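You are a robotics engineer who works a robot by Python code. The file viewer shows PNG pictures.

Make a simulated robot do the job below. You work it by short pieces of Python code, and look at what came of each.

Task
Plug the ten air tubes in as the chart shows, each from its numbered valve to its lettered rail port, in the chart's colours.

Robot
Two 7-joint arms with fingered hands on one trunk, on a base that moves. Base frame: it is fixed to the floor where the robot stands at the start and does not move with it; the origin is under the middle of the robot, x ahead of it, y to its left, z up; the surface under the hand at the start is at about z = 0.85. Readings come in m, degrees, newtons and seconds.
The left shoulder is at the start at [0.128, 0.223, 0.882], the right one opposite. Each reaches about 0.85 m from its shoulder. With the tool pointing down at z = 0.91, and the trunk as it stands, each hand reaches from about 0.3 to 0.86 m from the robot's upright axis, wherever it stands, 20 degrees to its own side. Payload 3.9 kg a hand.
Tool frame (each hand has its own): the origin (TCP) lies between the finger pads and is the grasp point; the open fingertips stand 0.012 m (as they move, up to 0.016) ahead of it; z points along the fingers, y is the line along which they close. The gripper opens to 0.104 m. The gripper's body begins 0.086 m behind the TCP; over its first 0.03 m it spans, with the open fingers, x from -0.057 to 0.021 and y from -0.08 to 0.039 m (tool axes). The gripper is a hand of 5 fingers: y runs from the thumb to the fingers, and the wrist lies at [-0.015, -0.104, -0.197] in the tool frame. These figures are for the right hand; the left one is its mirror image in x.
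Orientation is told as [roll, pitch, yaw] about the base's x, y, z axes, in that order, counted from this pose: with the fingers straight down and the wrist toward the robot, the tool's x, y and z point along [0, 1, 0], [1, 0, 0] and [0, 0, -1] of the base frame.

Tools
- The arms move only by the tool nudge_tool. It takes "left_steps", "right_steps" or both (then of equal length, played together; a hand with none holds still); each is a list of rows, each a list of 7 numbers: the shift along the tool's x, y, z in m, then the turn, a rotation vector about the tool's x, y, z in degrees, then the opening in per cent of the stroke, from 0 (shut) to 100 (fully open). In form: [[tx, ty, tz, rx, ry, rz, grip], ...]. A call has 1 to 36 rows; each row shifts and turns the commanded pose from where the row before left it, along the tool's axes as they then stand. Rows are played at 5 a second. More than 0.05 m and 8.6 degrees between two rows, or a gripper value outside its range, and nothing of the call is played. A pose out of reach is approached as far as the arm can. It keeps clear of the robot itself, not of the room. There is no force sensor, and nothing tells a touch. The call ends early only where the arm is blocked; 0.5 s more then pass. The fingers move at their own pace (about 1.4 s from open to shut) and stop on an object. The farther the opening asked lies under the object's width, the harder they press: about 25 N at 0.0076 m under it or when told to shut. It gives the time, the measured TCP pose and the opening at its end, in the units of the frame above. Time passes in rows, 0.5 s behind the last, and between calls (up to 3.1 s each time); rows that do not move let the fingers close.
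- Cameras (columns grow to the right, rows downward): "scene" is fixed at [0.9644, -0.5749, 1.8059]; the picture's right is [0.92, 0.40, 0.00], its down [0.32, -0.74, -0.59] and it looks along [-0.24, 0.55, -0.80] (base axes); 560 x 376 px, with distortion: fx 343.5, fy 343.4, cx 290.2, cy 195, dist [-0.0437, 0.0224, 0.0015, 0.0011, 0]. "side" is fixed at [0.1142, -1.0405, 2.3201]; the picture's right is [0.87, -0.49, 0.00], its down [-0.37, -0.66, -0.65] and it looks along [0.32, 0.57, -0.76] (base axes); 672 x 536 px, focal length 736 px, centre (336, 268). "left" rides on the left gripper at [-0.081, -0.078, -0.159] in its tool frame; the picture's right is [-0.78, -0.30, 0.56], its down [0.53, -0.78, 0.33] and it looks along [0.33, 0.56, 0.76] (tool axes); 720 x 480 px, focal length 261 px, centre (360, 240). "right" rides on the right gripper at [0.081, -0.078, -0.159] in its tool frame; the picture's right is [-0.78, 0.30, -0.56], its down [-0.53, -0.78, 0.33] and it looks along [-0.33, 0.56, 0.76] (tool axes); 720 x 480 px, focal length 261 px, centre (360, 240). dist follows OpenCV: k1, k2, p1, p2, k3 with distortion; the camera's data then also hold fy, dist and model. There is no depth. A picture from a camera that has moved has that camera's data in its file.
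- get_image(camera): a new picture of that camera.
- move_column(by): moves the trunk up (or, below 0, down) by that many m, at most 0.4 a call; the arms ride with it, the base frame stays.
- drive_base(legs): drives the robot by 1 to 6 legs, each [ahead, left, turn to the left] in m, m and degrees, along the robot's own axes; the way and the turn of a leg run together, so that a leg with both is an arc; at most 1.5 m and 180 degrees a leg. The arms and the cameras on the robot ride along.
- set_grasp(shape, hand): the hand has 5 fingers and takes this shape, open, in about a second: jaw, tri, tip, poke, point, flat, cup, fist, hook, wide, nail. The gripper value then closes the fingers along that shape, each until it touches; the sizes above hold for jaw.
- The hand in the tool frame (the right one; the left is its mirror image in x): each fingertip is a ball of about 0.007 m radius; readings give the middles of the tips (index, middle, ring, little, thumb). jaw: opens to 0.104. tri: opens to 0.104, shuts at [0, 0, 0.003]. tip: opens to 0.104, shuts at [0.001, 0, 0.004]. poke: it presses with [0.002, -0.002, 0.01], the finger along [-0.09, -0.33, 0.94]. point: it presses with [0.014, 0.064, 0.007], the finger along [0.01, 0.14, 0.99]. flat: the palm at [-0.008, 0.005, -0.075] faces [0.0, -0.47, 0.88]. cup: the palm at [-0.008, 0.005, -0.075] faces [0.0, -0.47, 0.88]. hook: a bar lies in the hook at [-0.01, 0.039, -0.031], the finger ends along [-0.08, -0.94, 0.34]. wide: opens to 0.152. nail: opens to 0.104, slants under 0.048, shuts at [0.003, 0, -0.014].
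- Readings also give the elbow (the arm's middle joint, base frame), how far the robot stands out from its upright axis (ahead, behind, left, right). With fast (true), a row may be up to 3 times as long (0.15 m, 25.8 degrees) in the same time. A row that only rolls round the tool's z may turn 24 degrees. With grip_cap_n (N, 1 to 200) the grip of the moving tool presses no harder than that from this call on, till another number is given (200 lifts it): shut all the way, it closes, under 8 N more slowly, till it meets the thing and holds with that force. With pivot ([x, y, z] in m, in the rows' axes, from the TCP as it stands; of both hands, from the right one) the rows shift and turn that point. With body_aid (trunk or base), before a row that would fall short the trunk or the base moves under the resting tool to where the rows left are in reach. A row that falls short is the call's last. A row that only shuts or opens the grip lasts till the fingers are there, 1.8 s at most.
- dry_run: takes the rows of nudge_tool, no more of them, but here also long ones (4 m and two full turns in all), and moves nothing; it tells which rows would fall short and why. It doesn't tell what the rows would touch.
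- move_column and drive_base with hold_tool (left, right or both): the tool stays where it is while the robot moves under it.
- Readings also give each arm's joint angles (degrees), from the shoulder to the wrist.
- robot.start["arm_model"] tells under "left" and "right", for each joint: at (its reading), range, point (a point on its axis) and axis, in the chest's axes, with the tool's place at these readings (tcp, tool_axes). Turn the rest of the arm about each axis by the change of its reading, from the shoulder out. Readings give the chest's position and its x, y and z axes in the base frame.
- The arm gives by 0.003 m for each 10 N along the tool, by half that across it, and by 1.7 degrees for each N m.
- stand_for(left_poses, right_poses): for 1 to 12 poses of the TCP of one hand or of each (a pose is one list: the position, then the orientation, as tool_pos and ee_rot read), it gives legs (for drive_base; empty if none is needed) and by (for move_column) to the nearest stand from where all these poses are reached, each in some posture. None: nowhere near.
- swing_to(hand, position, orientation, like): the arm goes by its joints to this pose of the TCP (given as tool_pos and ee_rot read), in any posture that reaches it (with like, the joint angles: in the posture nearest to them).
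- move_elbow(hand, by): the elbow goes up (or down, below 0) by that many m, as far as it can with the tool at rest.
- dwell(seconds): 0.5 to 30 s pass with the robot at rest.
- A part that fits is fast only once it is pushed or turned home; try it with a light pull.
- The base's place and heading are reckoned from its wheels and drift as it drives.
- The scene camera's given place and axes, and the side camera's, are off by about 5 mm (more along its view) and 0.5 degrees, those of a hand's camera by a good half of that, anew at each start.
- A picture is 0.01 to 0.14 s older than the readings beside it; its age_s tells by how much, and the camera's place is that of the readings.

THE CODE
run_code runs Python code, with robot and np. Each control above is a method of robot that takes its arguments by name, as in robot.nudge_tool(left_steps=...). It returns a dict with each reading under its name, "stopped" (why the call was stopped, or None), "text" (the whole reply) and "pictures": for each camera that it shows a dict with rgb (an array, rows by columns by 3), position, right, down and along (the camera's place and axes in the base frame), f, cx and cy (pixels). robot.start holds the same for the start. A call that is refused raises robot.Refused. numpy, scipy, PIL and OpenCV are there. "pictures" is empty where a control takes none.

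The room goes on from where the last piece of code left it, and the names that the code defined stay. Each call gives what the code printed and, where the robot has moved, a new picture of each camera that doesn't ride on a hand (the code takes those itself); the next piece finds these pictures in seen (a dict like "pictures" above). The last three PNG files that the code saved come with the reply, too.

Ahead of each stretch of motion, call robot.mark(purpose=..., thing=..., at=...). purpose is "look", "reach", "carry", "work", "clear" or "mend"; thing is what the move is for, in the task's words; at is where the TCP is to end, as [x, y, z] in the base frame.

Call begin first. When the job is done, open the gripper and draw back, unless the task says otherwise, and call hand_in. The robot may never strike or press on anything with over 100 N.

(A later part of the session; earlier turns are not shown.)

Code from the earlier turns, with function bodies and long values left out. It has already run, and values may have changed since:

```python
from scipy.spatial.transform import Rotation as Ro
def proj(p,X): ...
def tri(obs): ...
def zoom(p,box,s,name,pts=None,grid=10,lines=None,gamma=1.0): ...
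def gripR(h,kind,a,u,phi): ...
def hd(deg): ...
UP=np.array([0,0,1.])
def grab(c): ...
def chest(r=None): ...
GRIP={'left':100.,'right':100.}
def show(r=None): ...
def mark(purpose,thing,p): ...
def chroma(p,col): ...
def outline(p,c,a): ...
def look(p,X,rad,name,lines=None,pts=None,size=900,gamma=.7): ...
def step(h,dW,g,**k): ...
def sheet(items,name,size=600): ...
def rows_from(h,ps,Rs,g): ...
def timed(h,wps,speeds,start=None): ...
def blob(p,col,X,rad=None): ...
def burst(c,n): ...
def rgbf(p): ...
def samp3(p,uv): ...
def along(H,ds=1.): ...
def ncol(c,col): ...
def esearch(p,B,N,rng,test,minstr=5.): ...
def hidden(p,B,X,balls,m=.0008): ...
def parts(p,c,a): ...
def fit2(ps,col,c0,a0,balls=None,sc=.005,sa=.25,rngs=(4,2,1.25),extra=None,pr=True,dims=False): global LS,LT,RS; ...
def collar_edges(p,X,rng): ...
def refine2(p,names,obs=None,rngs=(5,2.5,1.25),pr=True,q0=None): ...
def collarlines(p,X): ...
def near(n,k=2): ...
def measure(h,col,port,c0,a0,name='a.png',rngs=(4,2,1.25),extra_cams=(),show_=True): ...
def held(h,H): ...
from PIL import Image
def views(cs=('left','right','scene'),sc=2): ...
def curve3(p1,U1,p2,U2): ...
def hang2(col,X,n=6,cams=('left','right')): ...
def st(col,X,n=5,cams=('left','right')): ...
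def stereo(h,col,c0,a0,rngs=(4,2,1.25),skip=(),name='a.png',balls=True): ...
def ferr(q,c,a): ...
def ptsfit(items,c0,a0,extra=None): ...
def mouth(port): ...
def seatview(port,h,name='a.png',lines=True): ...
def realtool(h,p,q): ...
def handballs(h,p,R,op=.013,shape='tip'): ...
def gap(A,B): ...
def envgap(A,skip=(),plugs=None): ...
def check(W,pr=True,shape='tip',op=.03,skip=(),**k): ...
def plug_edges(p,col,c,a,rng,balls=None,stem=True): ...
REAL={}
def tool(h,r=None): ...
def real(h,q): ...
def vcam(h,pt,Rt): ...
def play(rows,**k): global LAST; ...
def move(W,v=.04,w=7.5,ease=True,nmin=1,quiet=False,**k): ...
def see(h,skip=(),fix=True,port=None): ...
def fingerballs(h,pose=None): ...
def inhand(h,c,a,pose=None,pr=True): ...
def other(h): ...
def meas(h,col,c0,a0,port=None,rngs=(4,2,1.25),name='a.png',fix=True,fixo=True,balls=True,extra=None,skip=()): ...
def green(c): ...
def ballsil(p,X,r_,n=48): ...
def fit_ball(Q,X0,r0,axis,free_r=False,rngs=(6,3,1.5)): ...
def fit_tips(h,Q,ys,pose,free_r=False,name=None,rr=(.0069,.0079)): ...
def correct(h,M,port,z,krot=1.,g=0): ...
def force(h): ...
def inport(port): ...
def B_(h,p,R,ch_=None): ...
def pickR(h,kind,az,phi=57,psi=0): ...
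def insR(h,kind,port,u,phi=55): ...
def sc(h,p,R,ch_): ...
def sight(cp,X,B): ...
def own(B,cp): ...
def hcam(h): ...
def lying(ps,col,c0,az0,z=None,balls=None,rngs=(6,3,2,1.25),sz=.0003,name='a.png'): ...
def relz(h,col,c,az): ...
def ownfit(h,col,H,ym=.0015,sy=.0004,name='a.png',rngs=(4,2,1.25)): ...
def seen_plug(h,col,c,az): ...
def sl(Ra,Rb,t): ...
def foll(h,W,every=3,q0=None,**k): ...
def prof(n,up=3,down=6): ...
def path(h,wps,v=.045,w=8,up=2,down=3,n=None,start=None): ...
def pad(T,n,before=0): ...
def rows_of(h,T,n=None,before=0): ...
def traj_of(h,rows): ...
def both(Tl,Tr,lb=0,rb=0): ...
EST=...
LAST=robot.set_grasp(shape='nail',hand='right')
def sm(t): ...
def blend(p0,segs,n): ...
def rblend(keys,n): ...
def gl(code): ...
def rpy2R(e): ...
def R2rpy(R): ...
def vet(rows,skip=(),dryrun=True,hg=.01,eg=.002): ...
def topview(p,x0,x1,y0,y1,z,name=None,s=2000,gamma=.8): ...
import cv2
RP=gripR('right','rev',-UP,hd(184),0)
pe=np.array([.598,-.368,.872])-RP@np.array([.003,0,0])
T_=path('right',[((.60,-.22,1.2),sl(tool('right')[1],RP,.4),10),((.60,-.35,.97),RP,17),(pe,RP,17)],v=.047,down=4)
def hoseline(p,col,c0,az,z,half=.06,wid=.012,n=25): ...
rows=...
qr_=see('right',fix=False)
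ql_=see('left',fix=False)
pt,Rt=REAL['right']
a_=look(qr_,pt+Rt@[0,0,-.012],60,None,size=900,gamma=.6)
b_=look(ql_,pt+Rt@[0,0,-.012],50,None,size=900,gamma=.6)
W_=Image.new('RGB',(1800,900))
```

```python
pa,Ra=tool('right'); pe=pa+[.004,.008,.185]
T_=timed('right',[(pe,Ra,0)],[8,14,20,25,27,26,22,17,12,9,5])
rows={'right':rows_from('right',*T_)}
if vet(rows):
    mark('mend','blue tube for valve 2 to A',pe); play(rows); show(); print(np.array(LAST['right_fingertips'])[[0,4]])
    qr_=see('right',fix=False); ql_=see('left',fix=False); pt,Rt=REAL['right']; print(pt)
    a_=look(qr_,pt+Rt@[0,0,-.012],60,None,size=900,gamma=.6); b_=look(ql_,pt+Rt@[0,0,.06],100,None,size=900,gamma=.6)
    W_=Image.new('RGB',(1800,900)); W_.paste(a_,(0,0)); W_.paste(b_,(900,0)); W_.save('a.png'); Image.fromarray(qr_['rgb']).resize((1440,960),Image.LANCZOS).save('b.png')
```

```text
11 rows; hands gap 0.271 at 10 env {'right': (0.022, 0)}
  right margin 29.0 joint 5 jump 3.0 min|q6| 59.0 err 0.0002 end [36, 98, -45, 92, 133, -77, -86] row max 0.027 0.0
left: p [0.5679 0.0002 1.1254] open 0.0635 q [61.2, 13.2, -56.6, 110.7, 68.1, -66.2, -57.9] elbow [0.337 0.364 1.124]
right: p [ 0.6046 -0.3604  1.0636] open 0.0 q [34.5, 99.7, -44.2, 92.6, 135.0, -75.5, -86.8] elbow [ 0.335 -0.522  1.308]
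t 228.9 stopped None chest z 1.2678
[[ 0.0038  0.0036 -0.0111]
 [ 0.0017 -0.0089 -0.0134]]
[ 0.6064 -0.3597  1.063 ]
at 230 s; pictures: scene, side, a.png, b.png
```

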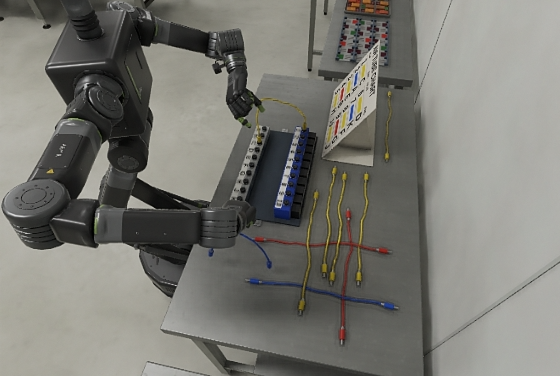

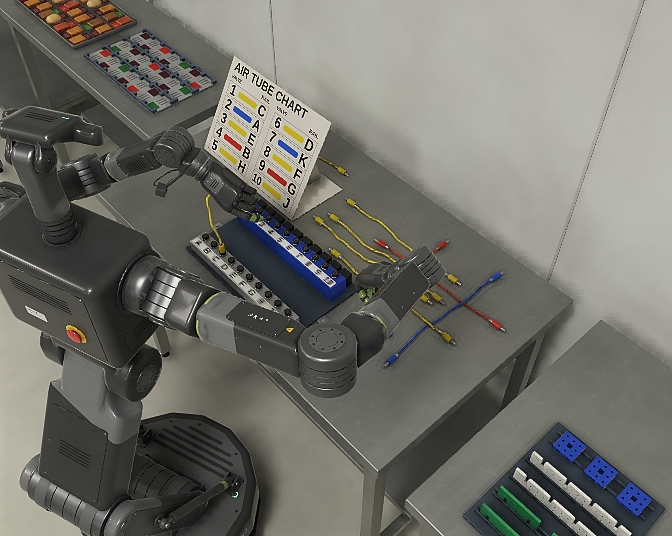

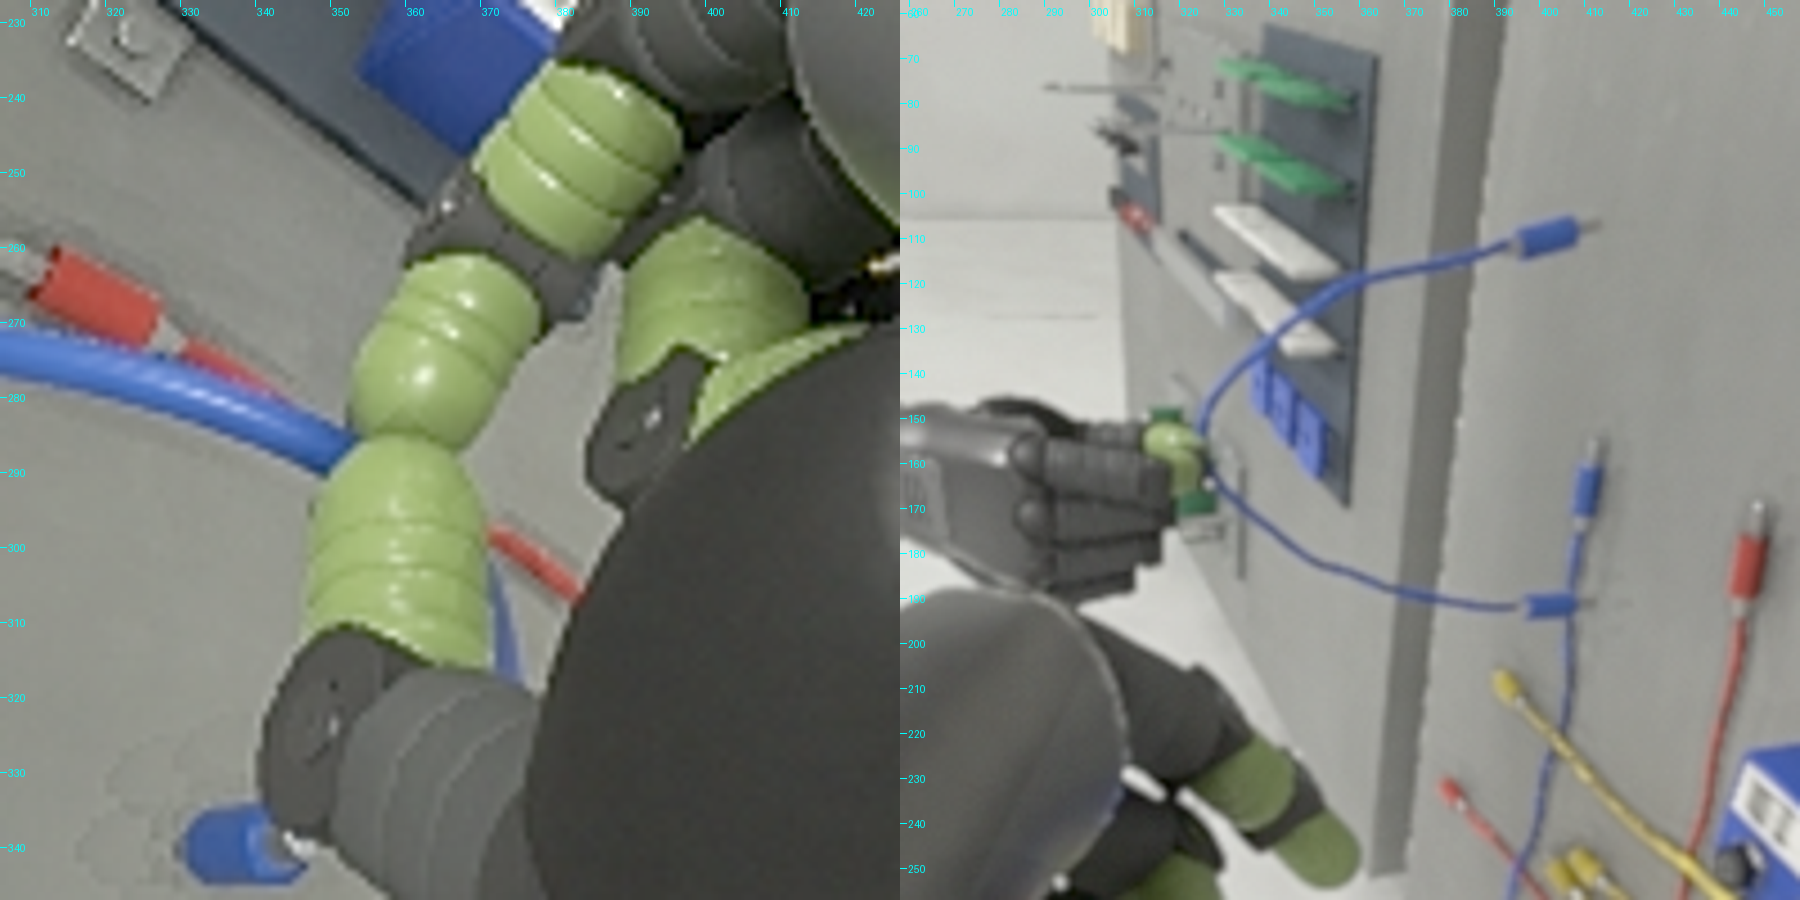

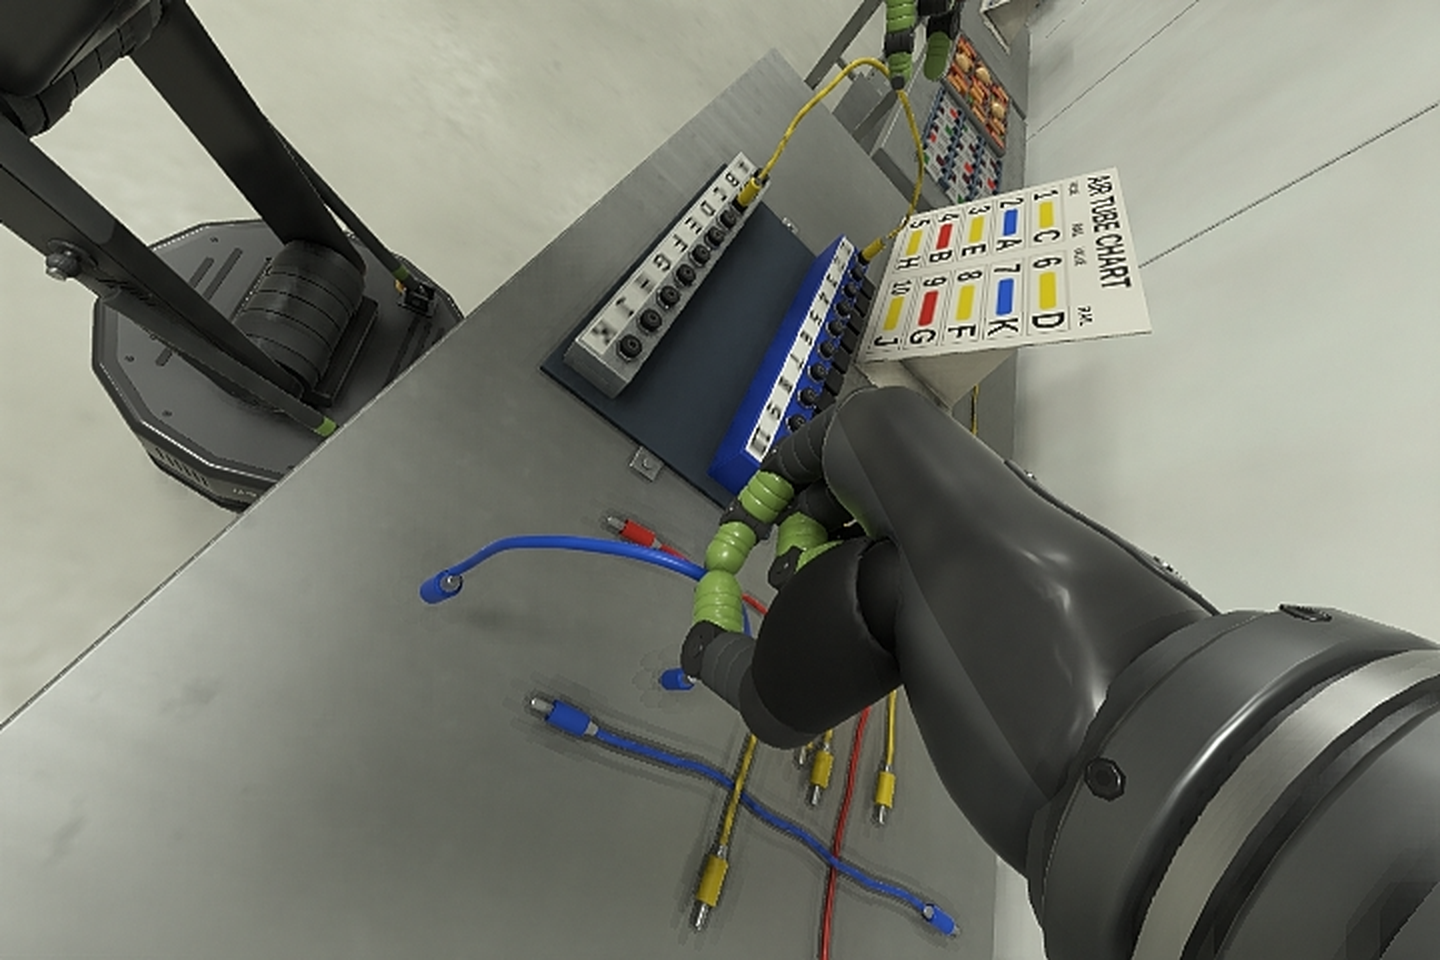

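```python
pt,Rt=REAL['right']
def hang(col,X,Q):
    uv=[blob(q,col,X) for q in Q]; X_,e=tri(list(zip(Q,uv))); return X_,e
for nm,uvl,uvr in (('near',(402,109),(219,294)),('far',(402.5,191.5),(338,340))):
    X_,e=tri([(ql_,np.array(uvl,float)),(qr_,np.array(uvr,float))]); print(nm,X_.round(4),e.round(1),(Rt.T@(X_-pt)).round(3))
def Rtilt(az,lean,side=0): return Ro.from_rotvec(hd(az)*np.radians(side)).as_matrix()@gripR('right','pen',-UP,hd(az+180),lean)
ch=chest()
for az,lean in ((140,0),(140,20),(125,10),(125,25),(110,20),(100,25),(100,35)):
    RR=Rtilt(az,lean); pR_=np.array([.66,-.02,1.24]); X_=pR_+hd(az)*.05+UP*(-.02+.045*np.sin(np.radians(lean)))
    out=[]
    for u,f in ((165,45),(150,45),(135,45),(150,55),(135,55)):
        RL=gripR('left','rev',-UP,hd(u),f); pL_=X_+RL[:,2]*.014
        out.append((round(float(gap(handballs('left',pL_,RL,.045),handballs('right',pR_,RR))),3),sc('left',pL_,RL,ch)))
    print(az,lean,B_('right',pR_,RR),out)
print('pen at valve 2',B_('right',*insR('right','pen','2',-80,55)),'rev at A',B_('right',*insR('right','rev','A',190,52)))
```

```text
near [ 0.5311 -0.3774  0.9112] [-0.2  4.7 -2.3 -1.2] [ 0.077 -0.012  0.152]
far [ 0.6895 -0.3492  0.8958] [-0.4  0.9 -0.6 -0.1] [-0.083  0.005  0.167]
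140 0 (1.0, [93, 49, -62, 104, 84, -85, 23], 0.216) [(0.014, ' 1.0'), (0.021, ' 1.0'), (0.029, ' 1.0'), (0.027, ' 1.0'), (0.029, ' 1.0')]
140 20 (1.0, [88, 52, -58, 95, 99, -79, 21], 0.221) [(0.015, ' 1.0'), (0.022, ' 1.0'), (0.024, ' 1.0'), (0.019, ' 1.0'), (0.022, ' 1.0')]
125 10 (1.0, [91, 51, -61, 105, 83, -85, 41], 0.219) [(0.014, ' 1.0'), (0.019, ' 1.0'), (0.026, ' 1.0'), (0.016, ' 1.0'), (0.023, ' 1.0')]
125 25 (1.0, [86, 56, -57, 102, 92, -76, 40], 0.227) [(0.007, ' 1.0'), (0.013, ' 1.0'), (0.02, ' 1.0'), (0.01, ' 1.0'), (0.018, ' 1.0')]
110 20 (1.0, [89, 54, -59, 109, 79, -83, 60], 0.224) [(0.001, ' 1.0'), (0.01, ' 1.0'), (0.015, ' 1.0'), (0.007, ' 1.0'), (0.012, ' 1.0')]
100 25 (1.0, [87, 55, -58, 114, 74, -83, 73], 0.227) [(-0.005, ' 1.0'), (0.004, ' 1.0'), (0.009, ' 1.0'), (0.003, ' 1.0'), (0.006, ' 1.0')]
100 35 (1.0, [82, 61, -55, 115, 77, -72, 75], 0.235) [(-0.004, ' 1.0'), (0.003, ' 1.0'), (0.006, ' 1.0'), (0.002, ' 1.0'), (0.004, ' 1.0')]
pen at valve 2 (1.0, [43, 32, -60, 87, 37, -27, 83], 0.155) rev at A (1.0, [59, 20, -100, 110, -5, -61, 17], 0.132)
at 230 s; pictures: none, as the robot has not moved
```

```python
def tz(n,a,dur,ramp=4.):
    """0..1 over rows a..a+dur, with even speeding up and slowing down"""
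    ramp=min(ramp,dur/2); t=np.clip(np.arange(1,n+1)-a,0,dur); v=1/(dur-ramp)
    return np.where(t<ramp,.5*v*t*t/ramp,np.where(t>dur-ramp,1-.5*v*(dur-t)**2/ramp,v*(t-ramp/2)))
def glide(h,segs,rots,grips,n):
    """segs: [(shift,a,dur[,ramp])]; rots: [(R,a,dur[,ramp])] one after the other; grips: [(row,value)]"""
    pa,Ra=tool(h); ps=np.tile(pa,(n,1))
    for s in segs: ps=ps+np.outer(tz(n,*s[1:]),np.array(s[0],float))
    Rs=np.tile(Ra,(n,1,1)); prev=Ra
    for r_ in rots:
        rv=Ro.from_matrix(prev.T@r_[0]).as_rotvec(); Rs=Rs@Ro.from_rotvec(np.outer(tz(n,*r_[1:]),rv)).as_matrix(); prev=r_[0]
    g=np.interp(np.arange(1,n+1),[0]+[k[0] for k in grips],[GRIP[h]]+[k[1] for k in grips])
    return rows_from(h,ps,Rs,g)
EST['right']=None; EST['left']=None
RR=Rtilt(130,10); pR_=np.array([.655,-.02,1.24]); XH=pR_+hd(130)*.05-UP*.012
RL=gripR('left','rev',-UP,hd(145),48); pL_=XH-RL[:,2]*.045
d=pR_-tool('right')[0]; n=14
rows={'right':glide('right',[((0,0,d[2]),0,11),((d[0],d[1],0),1,13)],[(RR,0,14)],[],n),'left':glide('left',[(pL_-tool('left')[0],2,9,3)],[(RL,2,9,3)],[(10,45)],n)}
if vet(rows):
    mark('carry','blue tube for valve 2 to A',pR_); play(rows); EST['right']=None; EST['left']=None; show(); print(np.array(LAST['right_fingertips'])[[0,4]])
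    PP=views(('left','right'),sc=2)
```

```text
14 rows; hands gap 0.06 at 13 env {'right': (0.202, 0), 'left': (0.201, 0)}
  right margin 18.0 joint 6 jump 18.0 min|q6| 74.0 err 0.0002 end [77, 43, -39, 104, 76, -97, 33] row max 0.046 5.5
  left margin 33.0 joint 2 jump 6.0 min|q6| 66.0 err 0.0001 end [76, 10, -44, 88, 100, -80, -87] row max 0.023 3.3
left: p [0.5949 0.0365 1.257 ] open 0.0459 q [76.5, 9.6, -43.9, 89.4, 99.2, -80.6, -85.6] elbow [0.373 0.357 1.205]
right: p [ 0.6574 -0.0184  1.2378] open 0.0 q [77.6, 44.8, -40.6, 105.1, 77.2, -95.6, 33.9] elbow [ 0.537 -0.34   1.23 ]
t 237.5 stopped None chest z 1.2664
[[ 0.0038  0.0036 -0.0111]
 [ 0.0017 -0.0089 -0.0134]]
at 239 s; pictures: scene, side, a.png, b.png
```

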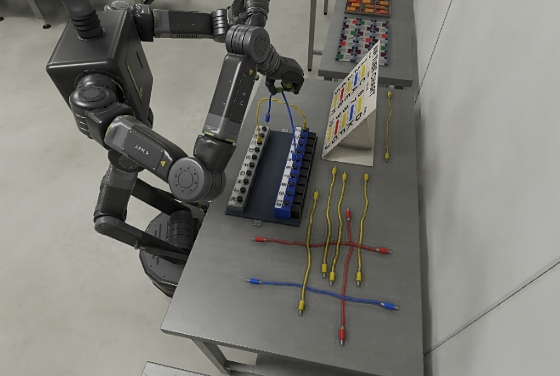

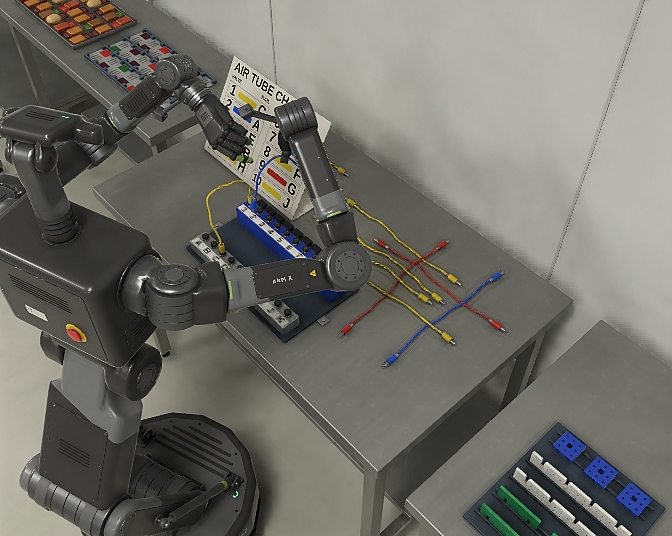

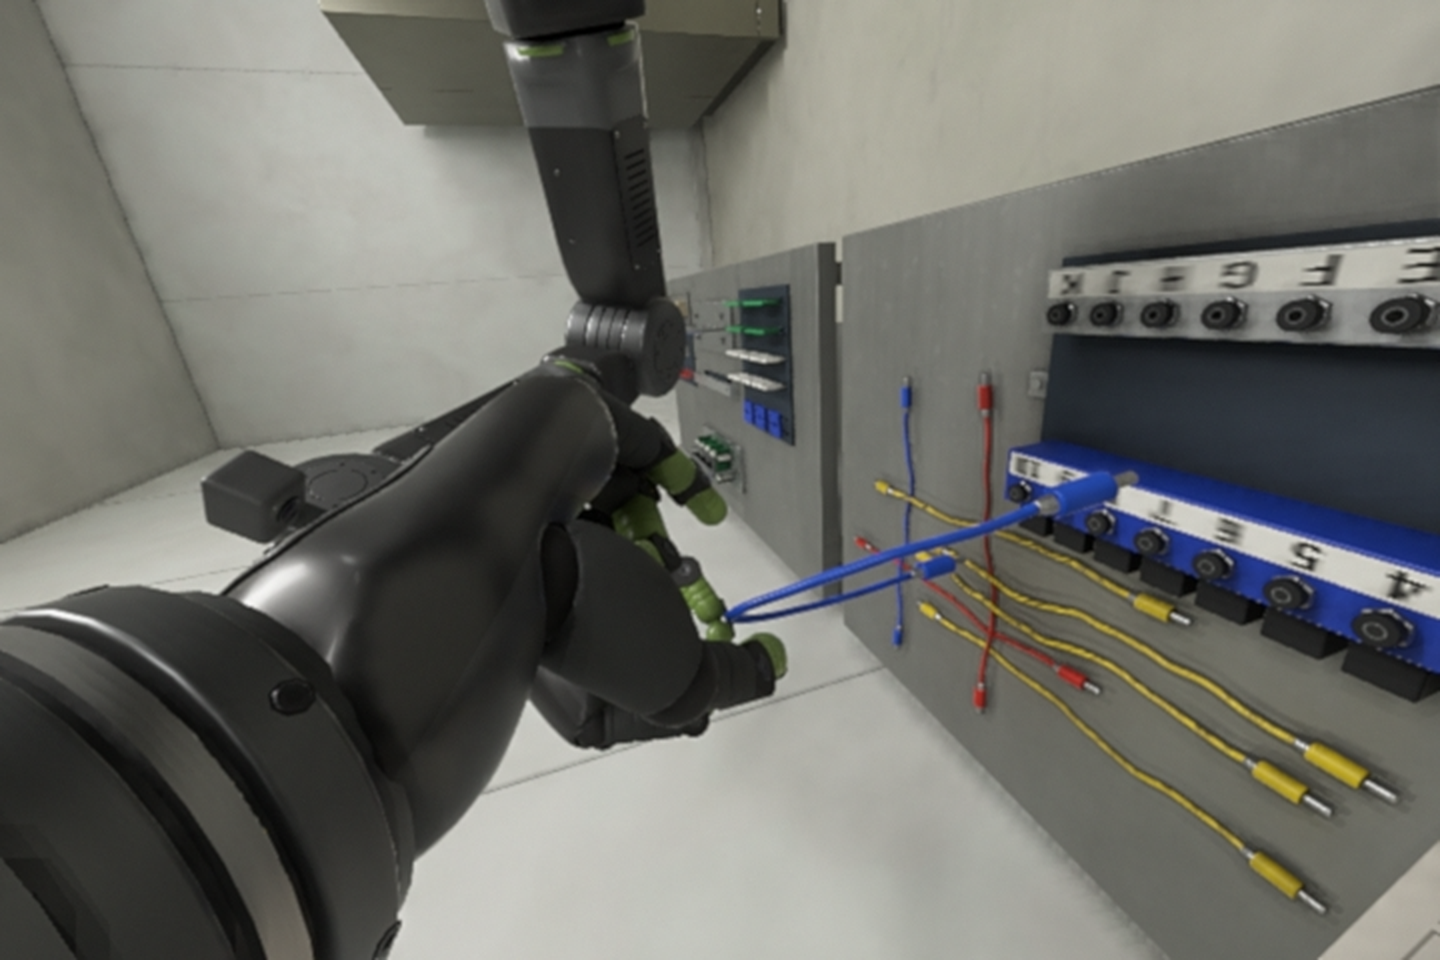

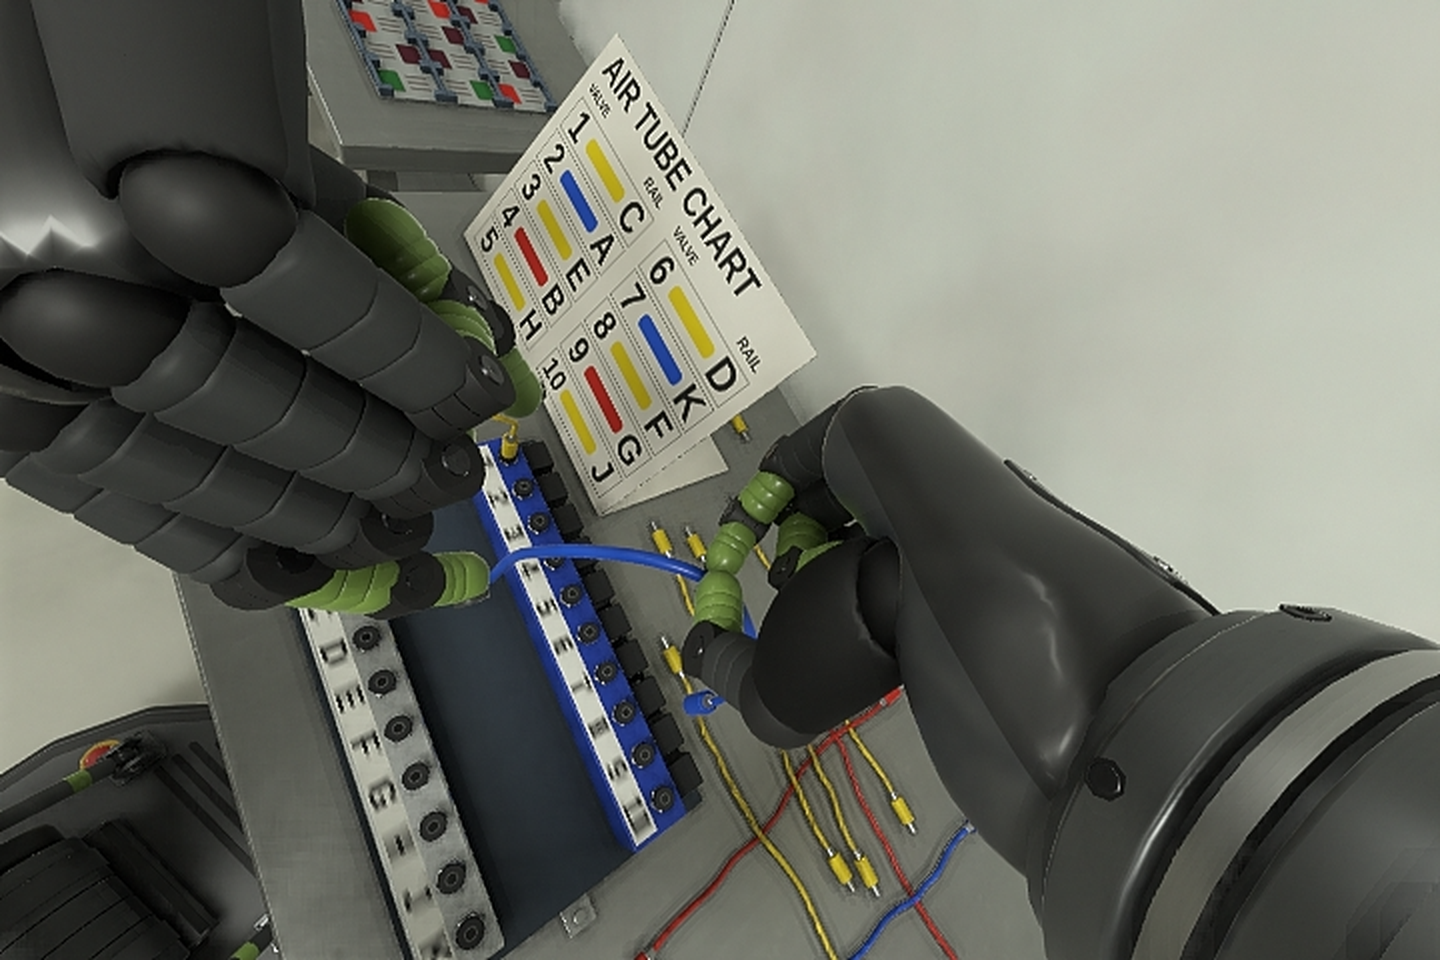

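```python
qr_=see('right'); ql_=see('left'); print(qr_['n'],qr_['shift'],ql_['n'],ql_['shift'])
UR=np.array([(690,574),(665,565),(640,558),(600,552),(560,550),(520,556),(497,572)])/2; UL=np.array([(728,617),(740,609),(760,601),(800,587),(850,569),(900,552),(1000,521),(1040,508)])/2
C3=curve3(qr_,UR,ql_,UL); pl,Rl=REAL['left']; pt,Rt=REAL['right']
for X_,e in C3: print(X_.round(4),round(e,1),'in L',(Rl.T@(X_-pl)*1e3).round(1),'in R',(Rt.T@(X_-pt)*1e3).round(1))
print(np.array(LAST['left_fingertips']))
```

```text
15 [0.8057 2.3806 0.6094] 12 [-0.1419 -0.5155 -0.2606]
[ 0.6487 -0.0139  1.2414] 0.1 in L [36.8 13.9 65.3] in R [10.2 -3.1 -1.5]
[ 0.6427 -0.0071  1.2393] 0.1 in L [29.2 11.7 60.2] in R [18.8 -3.4  2.2]
[ 0.6372 -0.0006  1.235 ] 0.1 in L [20.5  9.5 57. ] in R [26.4 -3.3  7.9]
[0.6289 0.0093 1.2235] 0.1 in L [ 3.6  6.1 55.6] in R [37.1 -3.3 21.5]
[0.6202 0.0191 1.2079] 0.2 in L [-16.5   3.   56.6] in R [47.3 -3.5 39.1]
[0.6109 0.0287 1.1833] 0.1 in L [-43.5   0.5  63.5] in R [56.1 -4.4 65.7]
[0.6054 0.0336 1.1509] 0.2 in L [-72.4  -0.4  79.9] in R [57.6 -5.4 98.9]
[[ 0.0002  0.03    0.0035]
 [ 0.0082 -0.004  -0.0475]
 [ 0.0253 -0.0066 -0.0562]
 [ 0.0369 -0.009  -0.0622]
 [-0.0004 -0.0307  0.0032]]
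at 243 s; pictures: none, as the robot has not moved
```

```python
HOFF=Rt.T@(pl+Rl@np.array([0,.0056,.0557])-pt); print('ring point in R tool',HOFF.round(4))
pe=pl+Rl@np.array([-.002,.0056,.0557+.014])
rows={'left':glide('left',[(pe-tool('left')[0],0,4,1.5)],[],[(2,45),(4,28)],4)+[[0,0,0,0,0,0,0.]]}
if vet(rows):
    mark('reach','blue tube for valve 2 to A',pe); play(rows,grip_cap_n=8); show()
    qr_=see('right'); ql_=see('left'); pl,Rl=REAL['left']
    a_=look(qr_,pl,90,None,size=900,gamma=.6); b_=look(ql_,pl,60,None,size=900,gamma=.6)
    W_=Image.new('RGB',(1800,900)); W_.paste(a_,(0,0)); W_.paste(b_,(900,0)); W_.save('a.png')
```

```text
ring point in R tool [ 0.039  -0.0034  0.0246]
5 rows; hands gap 0.023 at 3 env {'left': (0.278, 3)}
  left margin 27.0 joint 2 jump 3.0 min|q6| 77.0 err 0.0001 end [74, 4, -48, 81, 95, -77, -93] row max 0.026 0.0
left: p [0.6346 0.0047 1.2096] open 0.0 q [73.5, 4.0, -47.7, 81.2, 94.9, -76.7, -92.4] elbow [0.381 0.326 1.189]
right: p [ 0.6575 -0.0189  1.2378] open 0.0 q [77.6, 44.8, -40.5, 105.2, 77.2, -95.6, 33.9] elbow [ 0.537 -0.34   1.23 ]
t 248.9 stopped None chest z 1.2664
at 250 s; pictures: scene, side, a.png
```

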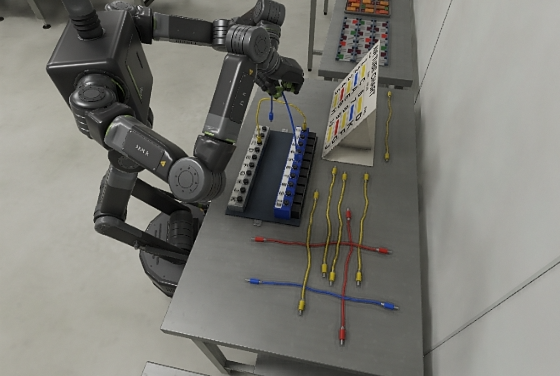

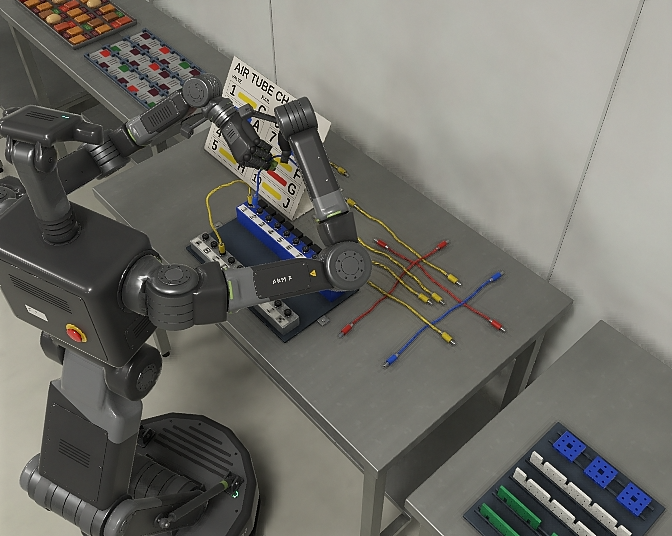

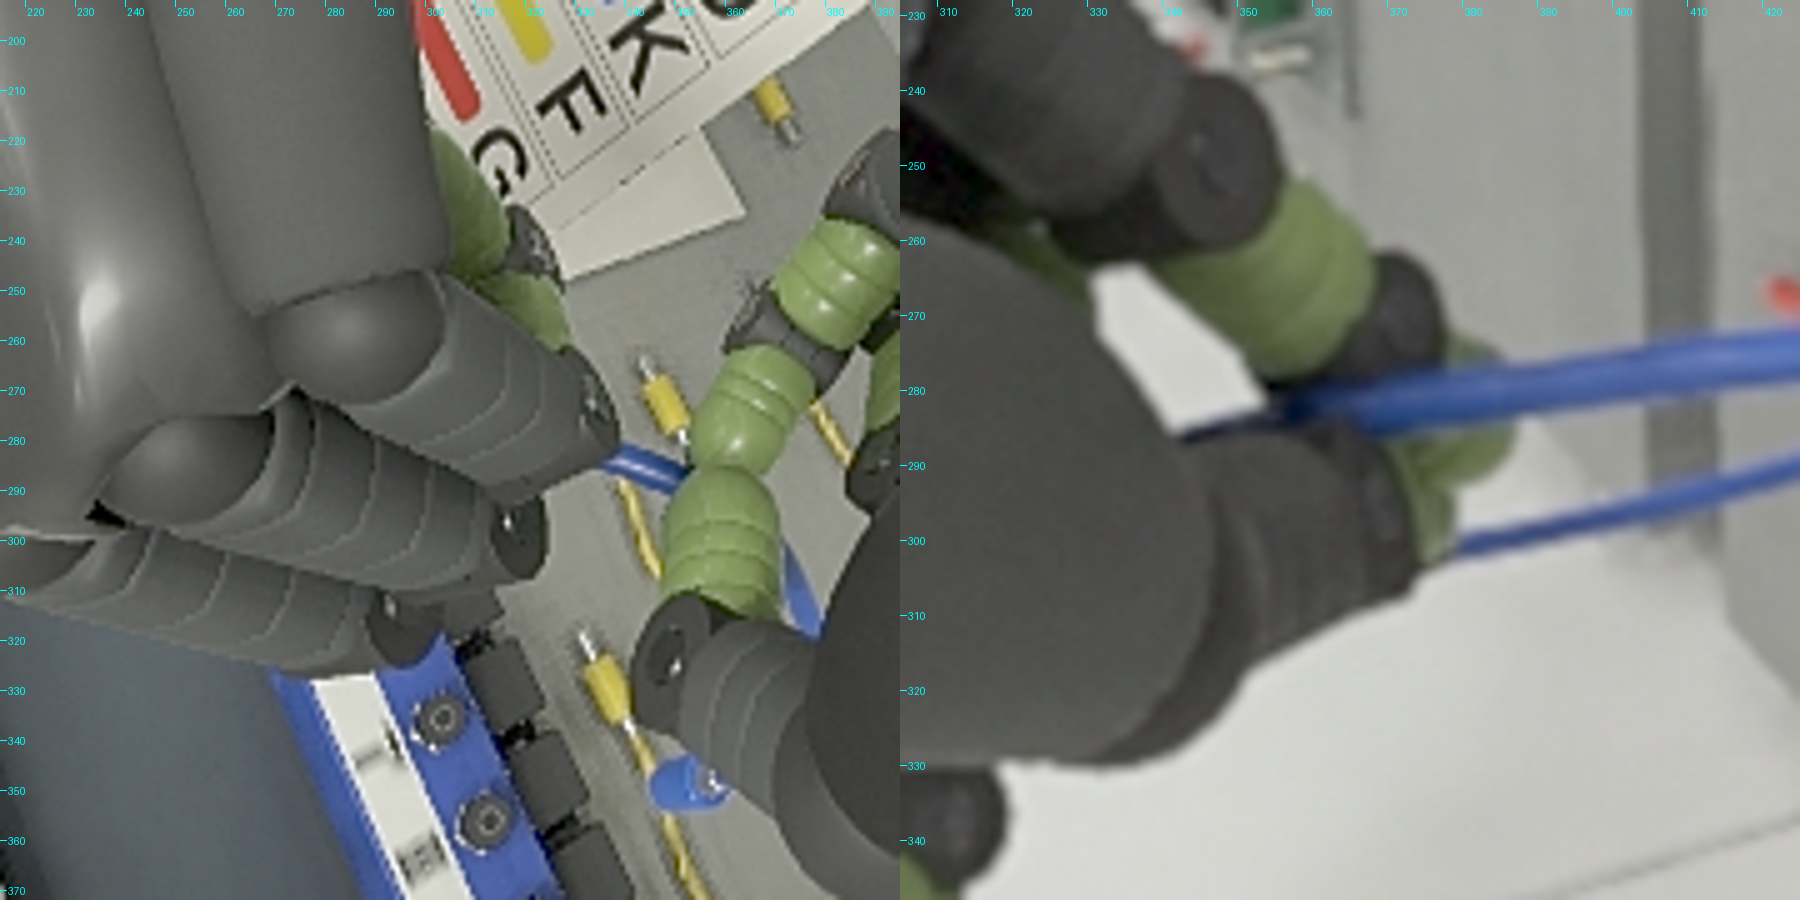

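```python
RV=gripR('right','pen',-UP,hd(-80),55)
pl=tool('left')[0]; pr=tool('right')[0]
plN=np.array([.652,.135,1.228]); XP=plN+np.array([.04,-.05,-.21]); pe=XP-RV[:,2]*.075; n=15; d=pe-pr
rows={'right':glide('right',[((0,0,.018),1.5,3,1.5),((.02,-.07,0),2.5,5,2.5),((d[0]-.02,d[1]+.07,0),8,7,3),((0,0,d[2]-.018),4.5,10.5,3.5)],[(RV,3,12,3)],[(1,18),(2,25)],n),
      'left':glide('left',[(plN-pl,3.5,9,4.5)],[],[],n)}
if vet(rows):
    mark('reach','blue tube, plug for valve 2',pe); play(rows); LAST=robot.set_grasp(shape='tip',hand='right'); GRIP['right']=100; EST['right']=None; EST['left']=None; show()
    PP=views(('left','right'),sc=2)
```

```text
15 rows; hands gap 0.022 at 1 env {'right': (0.127, 14), 'left': (0.268, 12)}
  right margin 18.0 joint 6 jump 8.0 min|q6| 45.0 err 0.0001 end [33, 48, -31, 106, 62, -45, 63] row max 0.04 6.0
  left margin 27.0 joint 2 jump 2.0 min|q6| 77.0 err 0.0001 end [76, 14, -41, 72, 103, -88, -105] row max 0.026 0.0
left: p [0.6515 0.1333 1.2271] open 0.0 q [75.1, 13.3, -40.3, 73.1, 102.5, -87.9, -104.4] elbow [0.361 0.376 1.2  ]
right: p [0.7031 0.0242 1.0604] open 0.0982 q [31.8, 47.9, -30.6, 106.7, 61.7, -44.2, 62.9] elbow [ 0.441 -0.389  1.086]
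t 258.6 stopped None chest z 1.2687
at 260 s; pictures: scene, side, a.png, b.png
```

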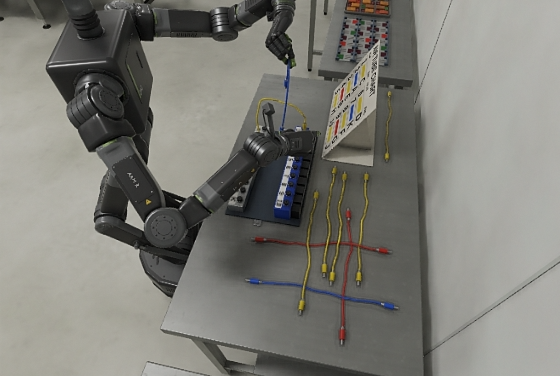

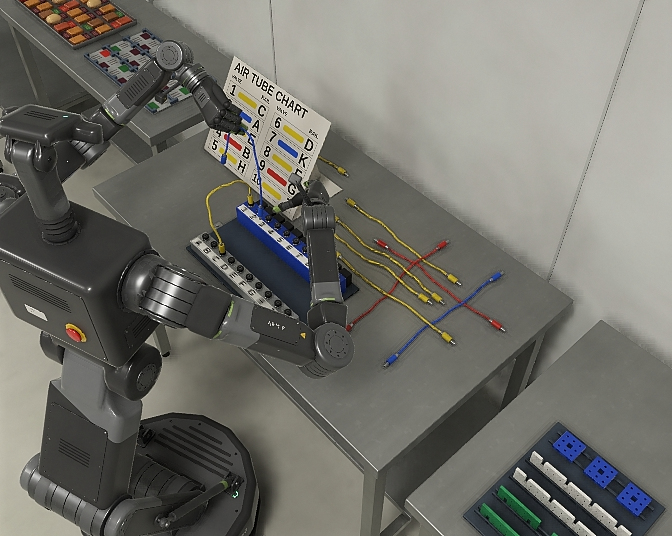

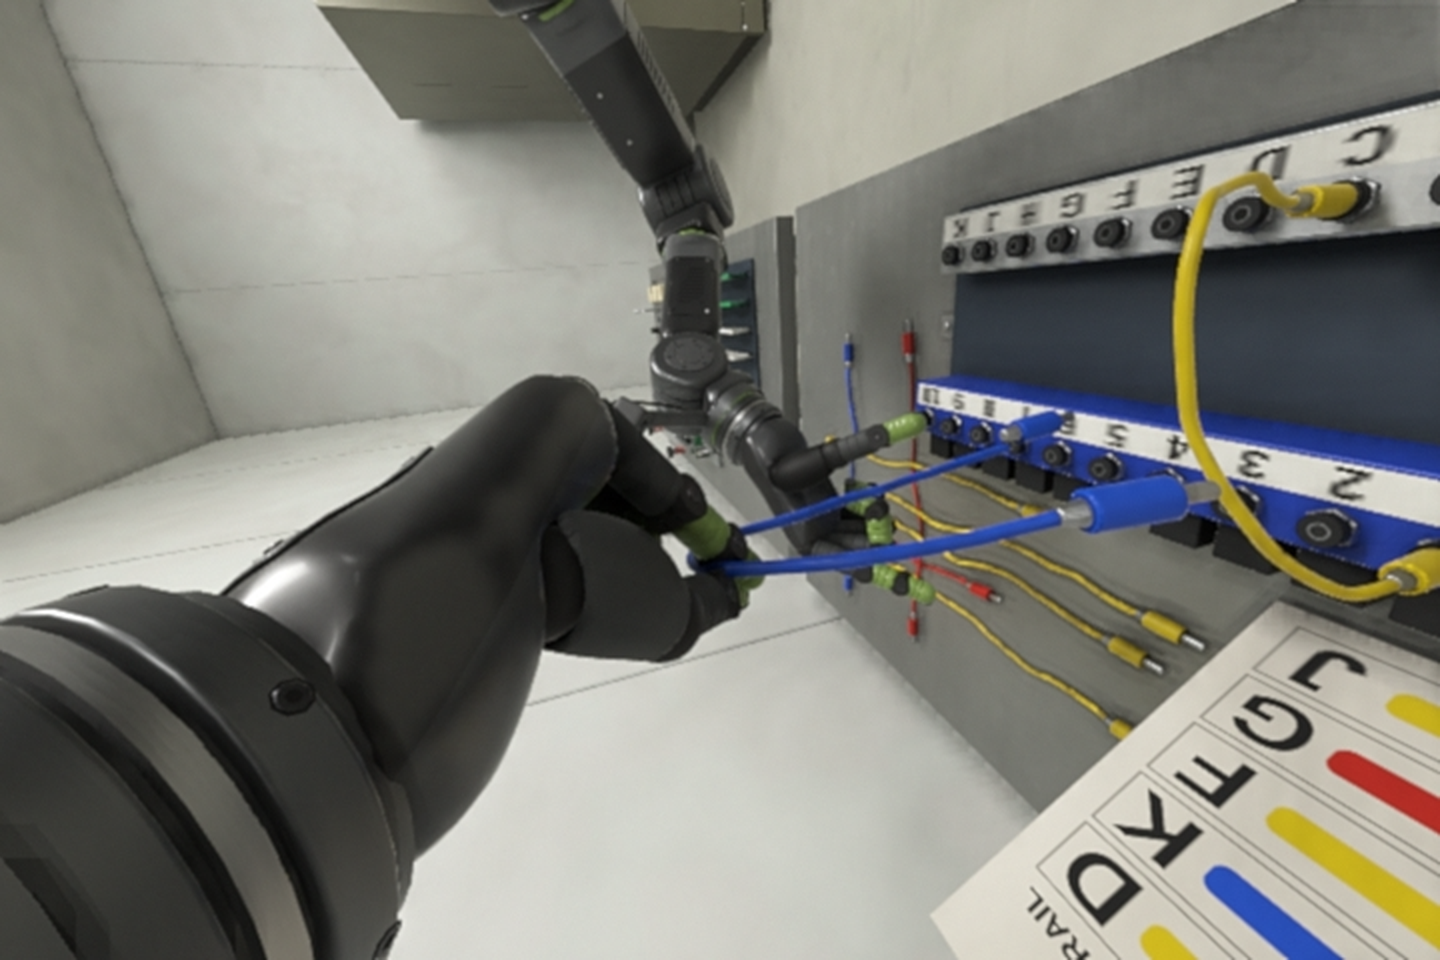

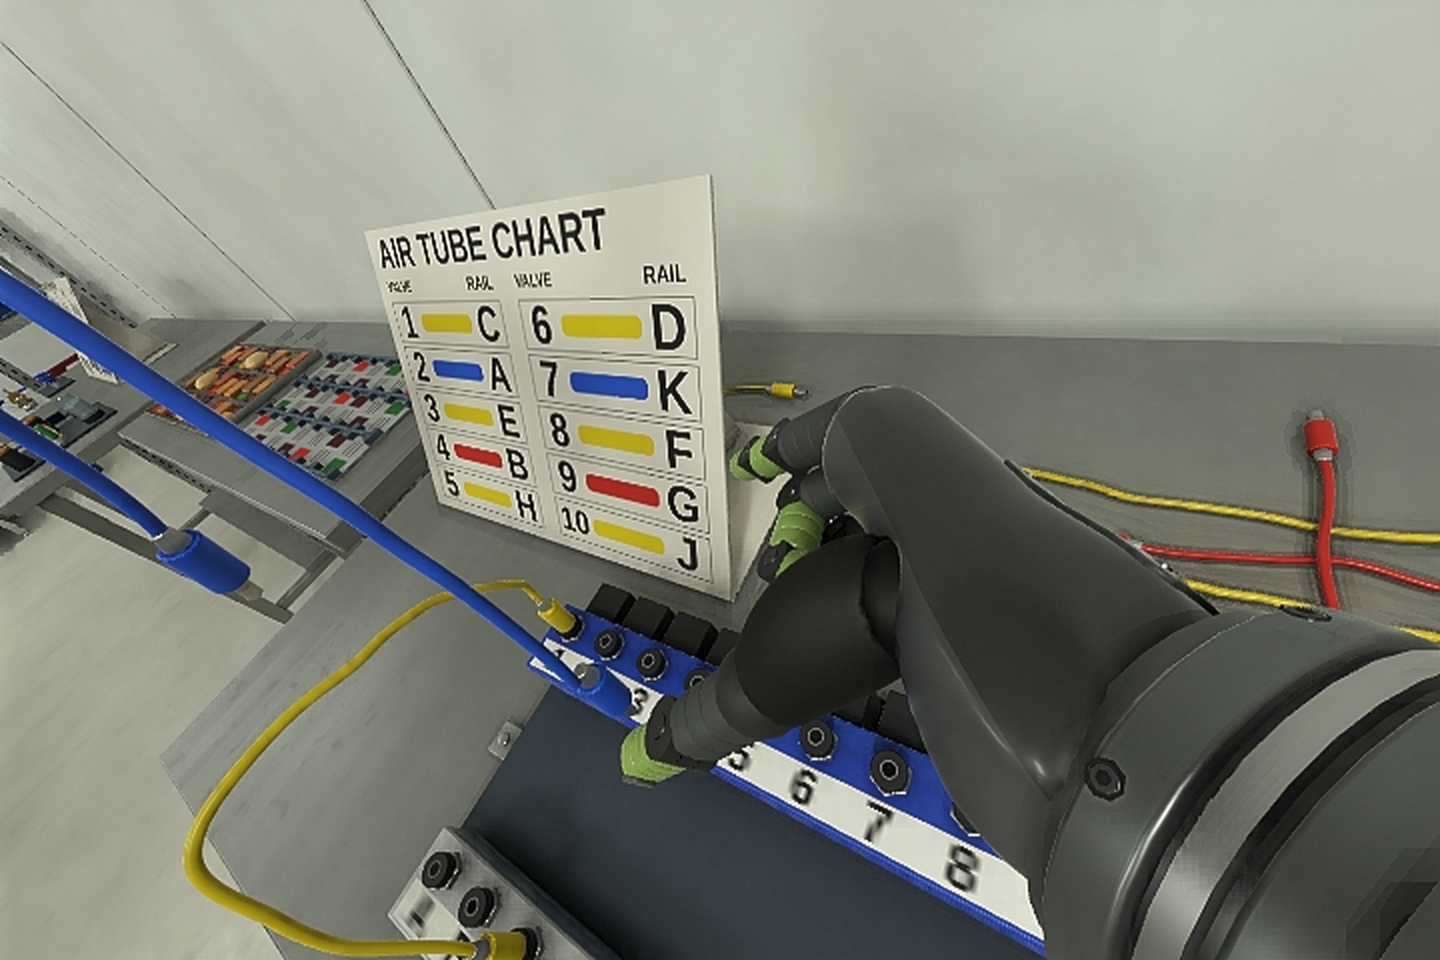

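```python
qr_=see('right'); ql_=see('left'); print(qr_['n'],qr_['shift'],ql_['n'],ql_['shift'])
X_,e=tri([(ql_,np.array([520,212.])),(qr_,np.array([304,348.5]))]); print(X_,e)
X2,e=tri([(ql_,np.array([568.5,251.])),(qr_,np.array([104,281.]))]); print(X2,e, X2-REAL['left'][0], X_-REAL['left'][0])
c_,a_,Es=fit2([qr_,ql_],'B',X_,-UP,None)
sheet([(q,c_,.034*q['f']/((c_-q['position'])@q['along']),outline(q,c_,a_),E) for q,E in zip([qr_,ql_],Es)],'a.png',800)
```

```text
6 [1.9709 1.0821 1.0369] 11 [ 0.4951  0.632  -0.8738]
[0.6518 0.0699 1.0125] [-0.3092  9.0752 -1.4106  5.8673]
[0.6251 0.1942 1.1167] [-0.0588  0.3894 -0.0943  0.4732] [-0.0278  0.0596 -0.1105] [-0.001  -0.0648 -0.2147]
fit [0.6547 0.0651 1.0152] [-0.083 -0.01  -0.996] [[15, 16, 5], [17, 12, 0]] [[0.19, -0.06, 0.05], [0.17, 0.43, None]]
at 264 s; pictures: a.png
```

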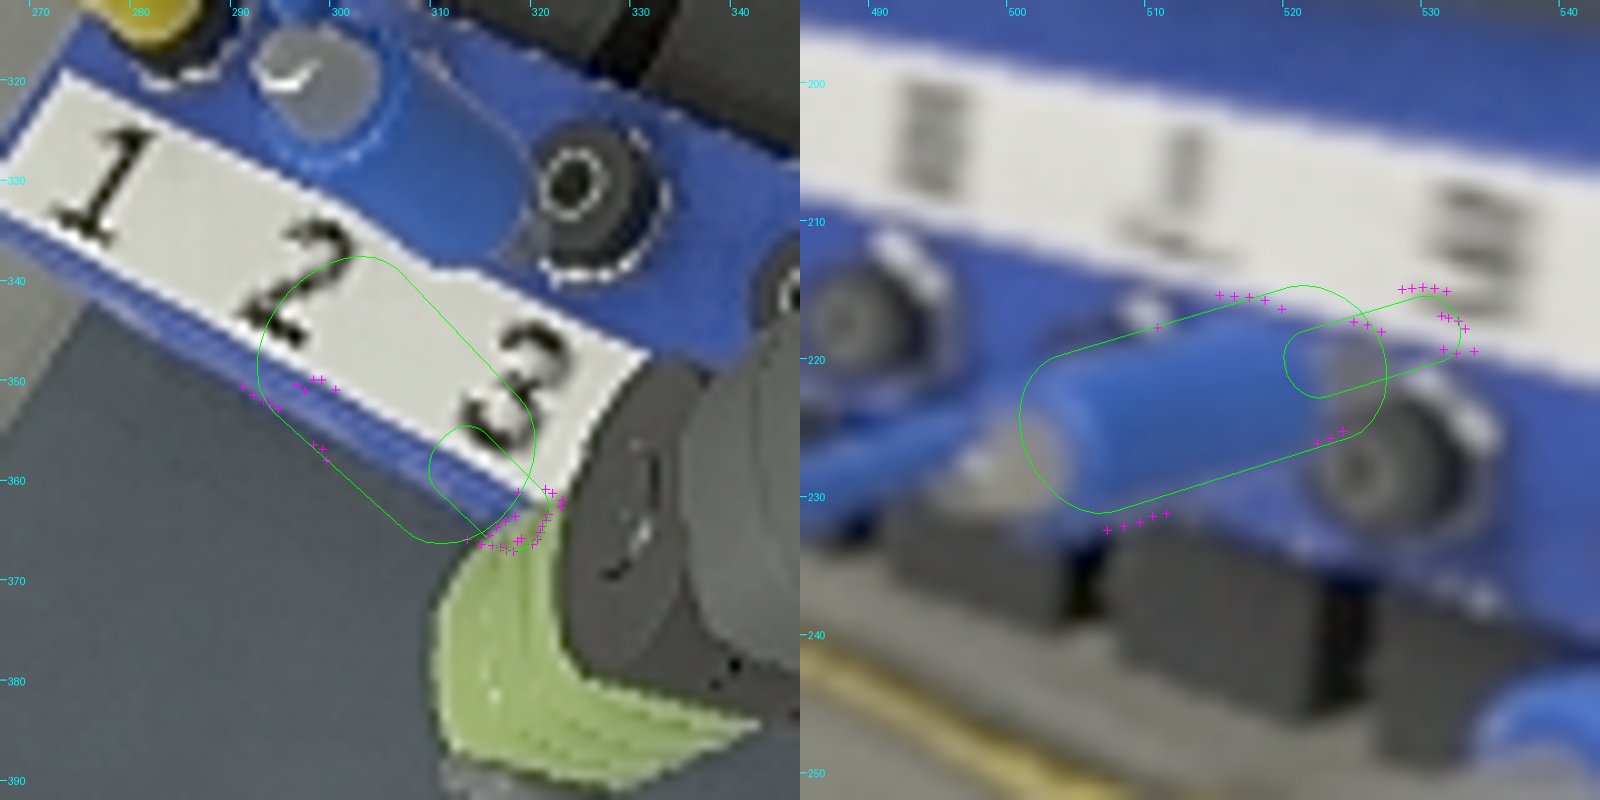

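```python
for q,pts in ((qr_,[(308,329),(312,333),(304,331),(335,325),(338,335),(286,324),(315,322)]),(ql_,[(513,224),(518,222),(508,226),(500,216),(537,228),(520,200),(500,195)])):
    for u,v in pts:
        px=q['rgb'][v-1:v+1,u-1:u+1].reshape(-1,3).mean(0); print(q['cam'],(u,v),px.round(),round((px[1]-px[0])/(px[2]-px[0]),2))
ims=[]
for i in range(6):
    q=grab('right'); ims.append(zoom(q,(280,300,340,360),5,None,grid=10))
W_=Image.new('RGB',(1800,300))
for k,i in enumerate(ims): W_.paste(i,(k*300,0))
W_.save('a.png')
```

```text
right (308, 329) [ 24.  50. 116.] 0.27
right (312, 333) [ 25.  51. 122.] 0.27
right (304, 331) [ 29.  57. 133.] 0.27
right (335, 325) [27. 38. 80.] 0.2
right (338, 335) [ 26.  42. 104.] 0.21
right (286, 324) [30. 42. 96.] 0.19
right (315, 322) [ 38.  53. 106.] 0.21
left (513, 224) [ 24.  50. 123.] 0.26
left (518, 222) [ 26.  56. 134.] 0.27
left (508, 226) [ 24.  50. 124.] 0.26
left (500, 216) [ 34.  54. 138.] 0.19
left (537, 228) [28. 40. 95.] 0.19
left (520, 200) [ 30.  48. 119.] 0.19
left (500, 195) [ 31.  49. 119.] 0.21
at 268 s; pictures: a.png
```

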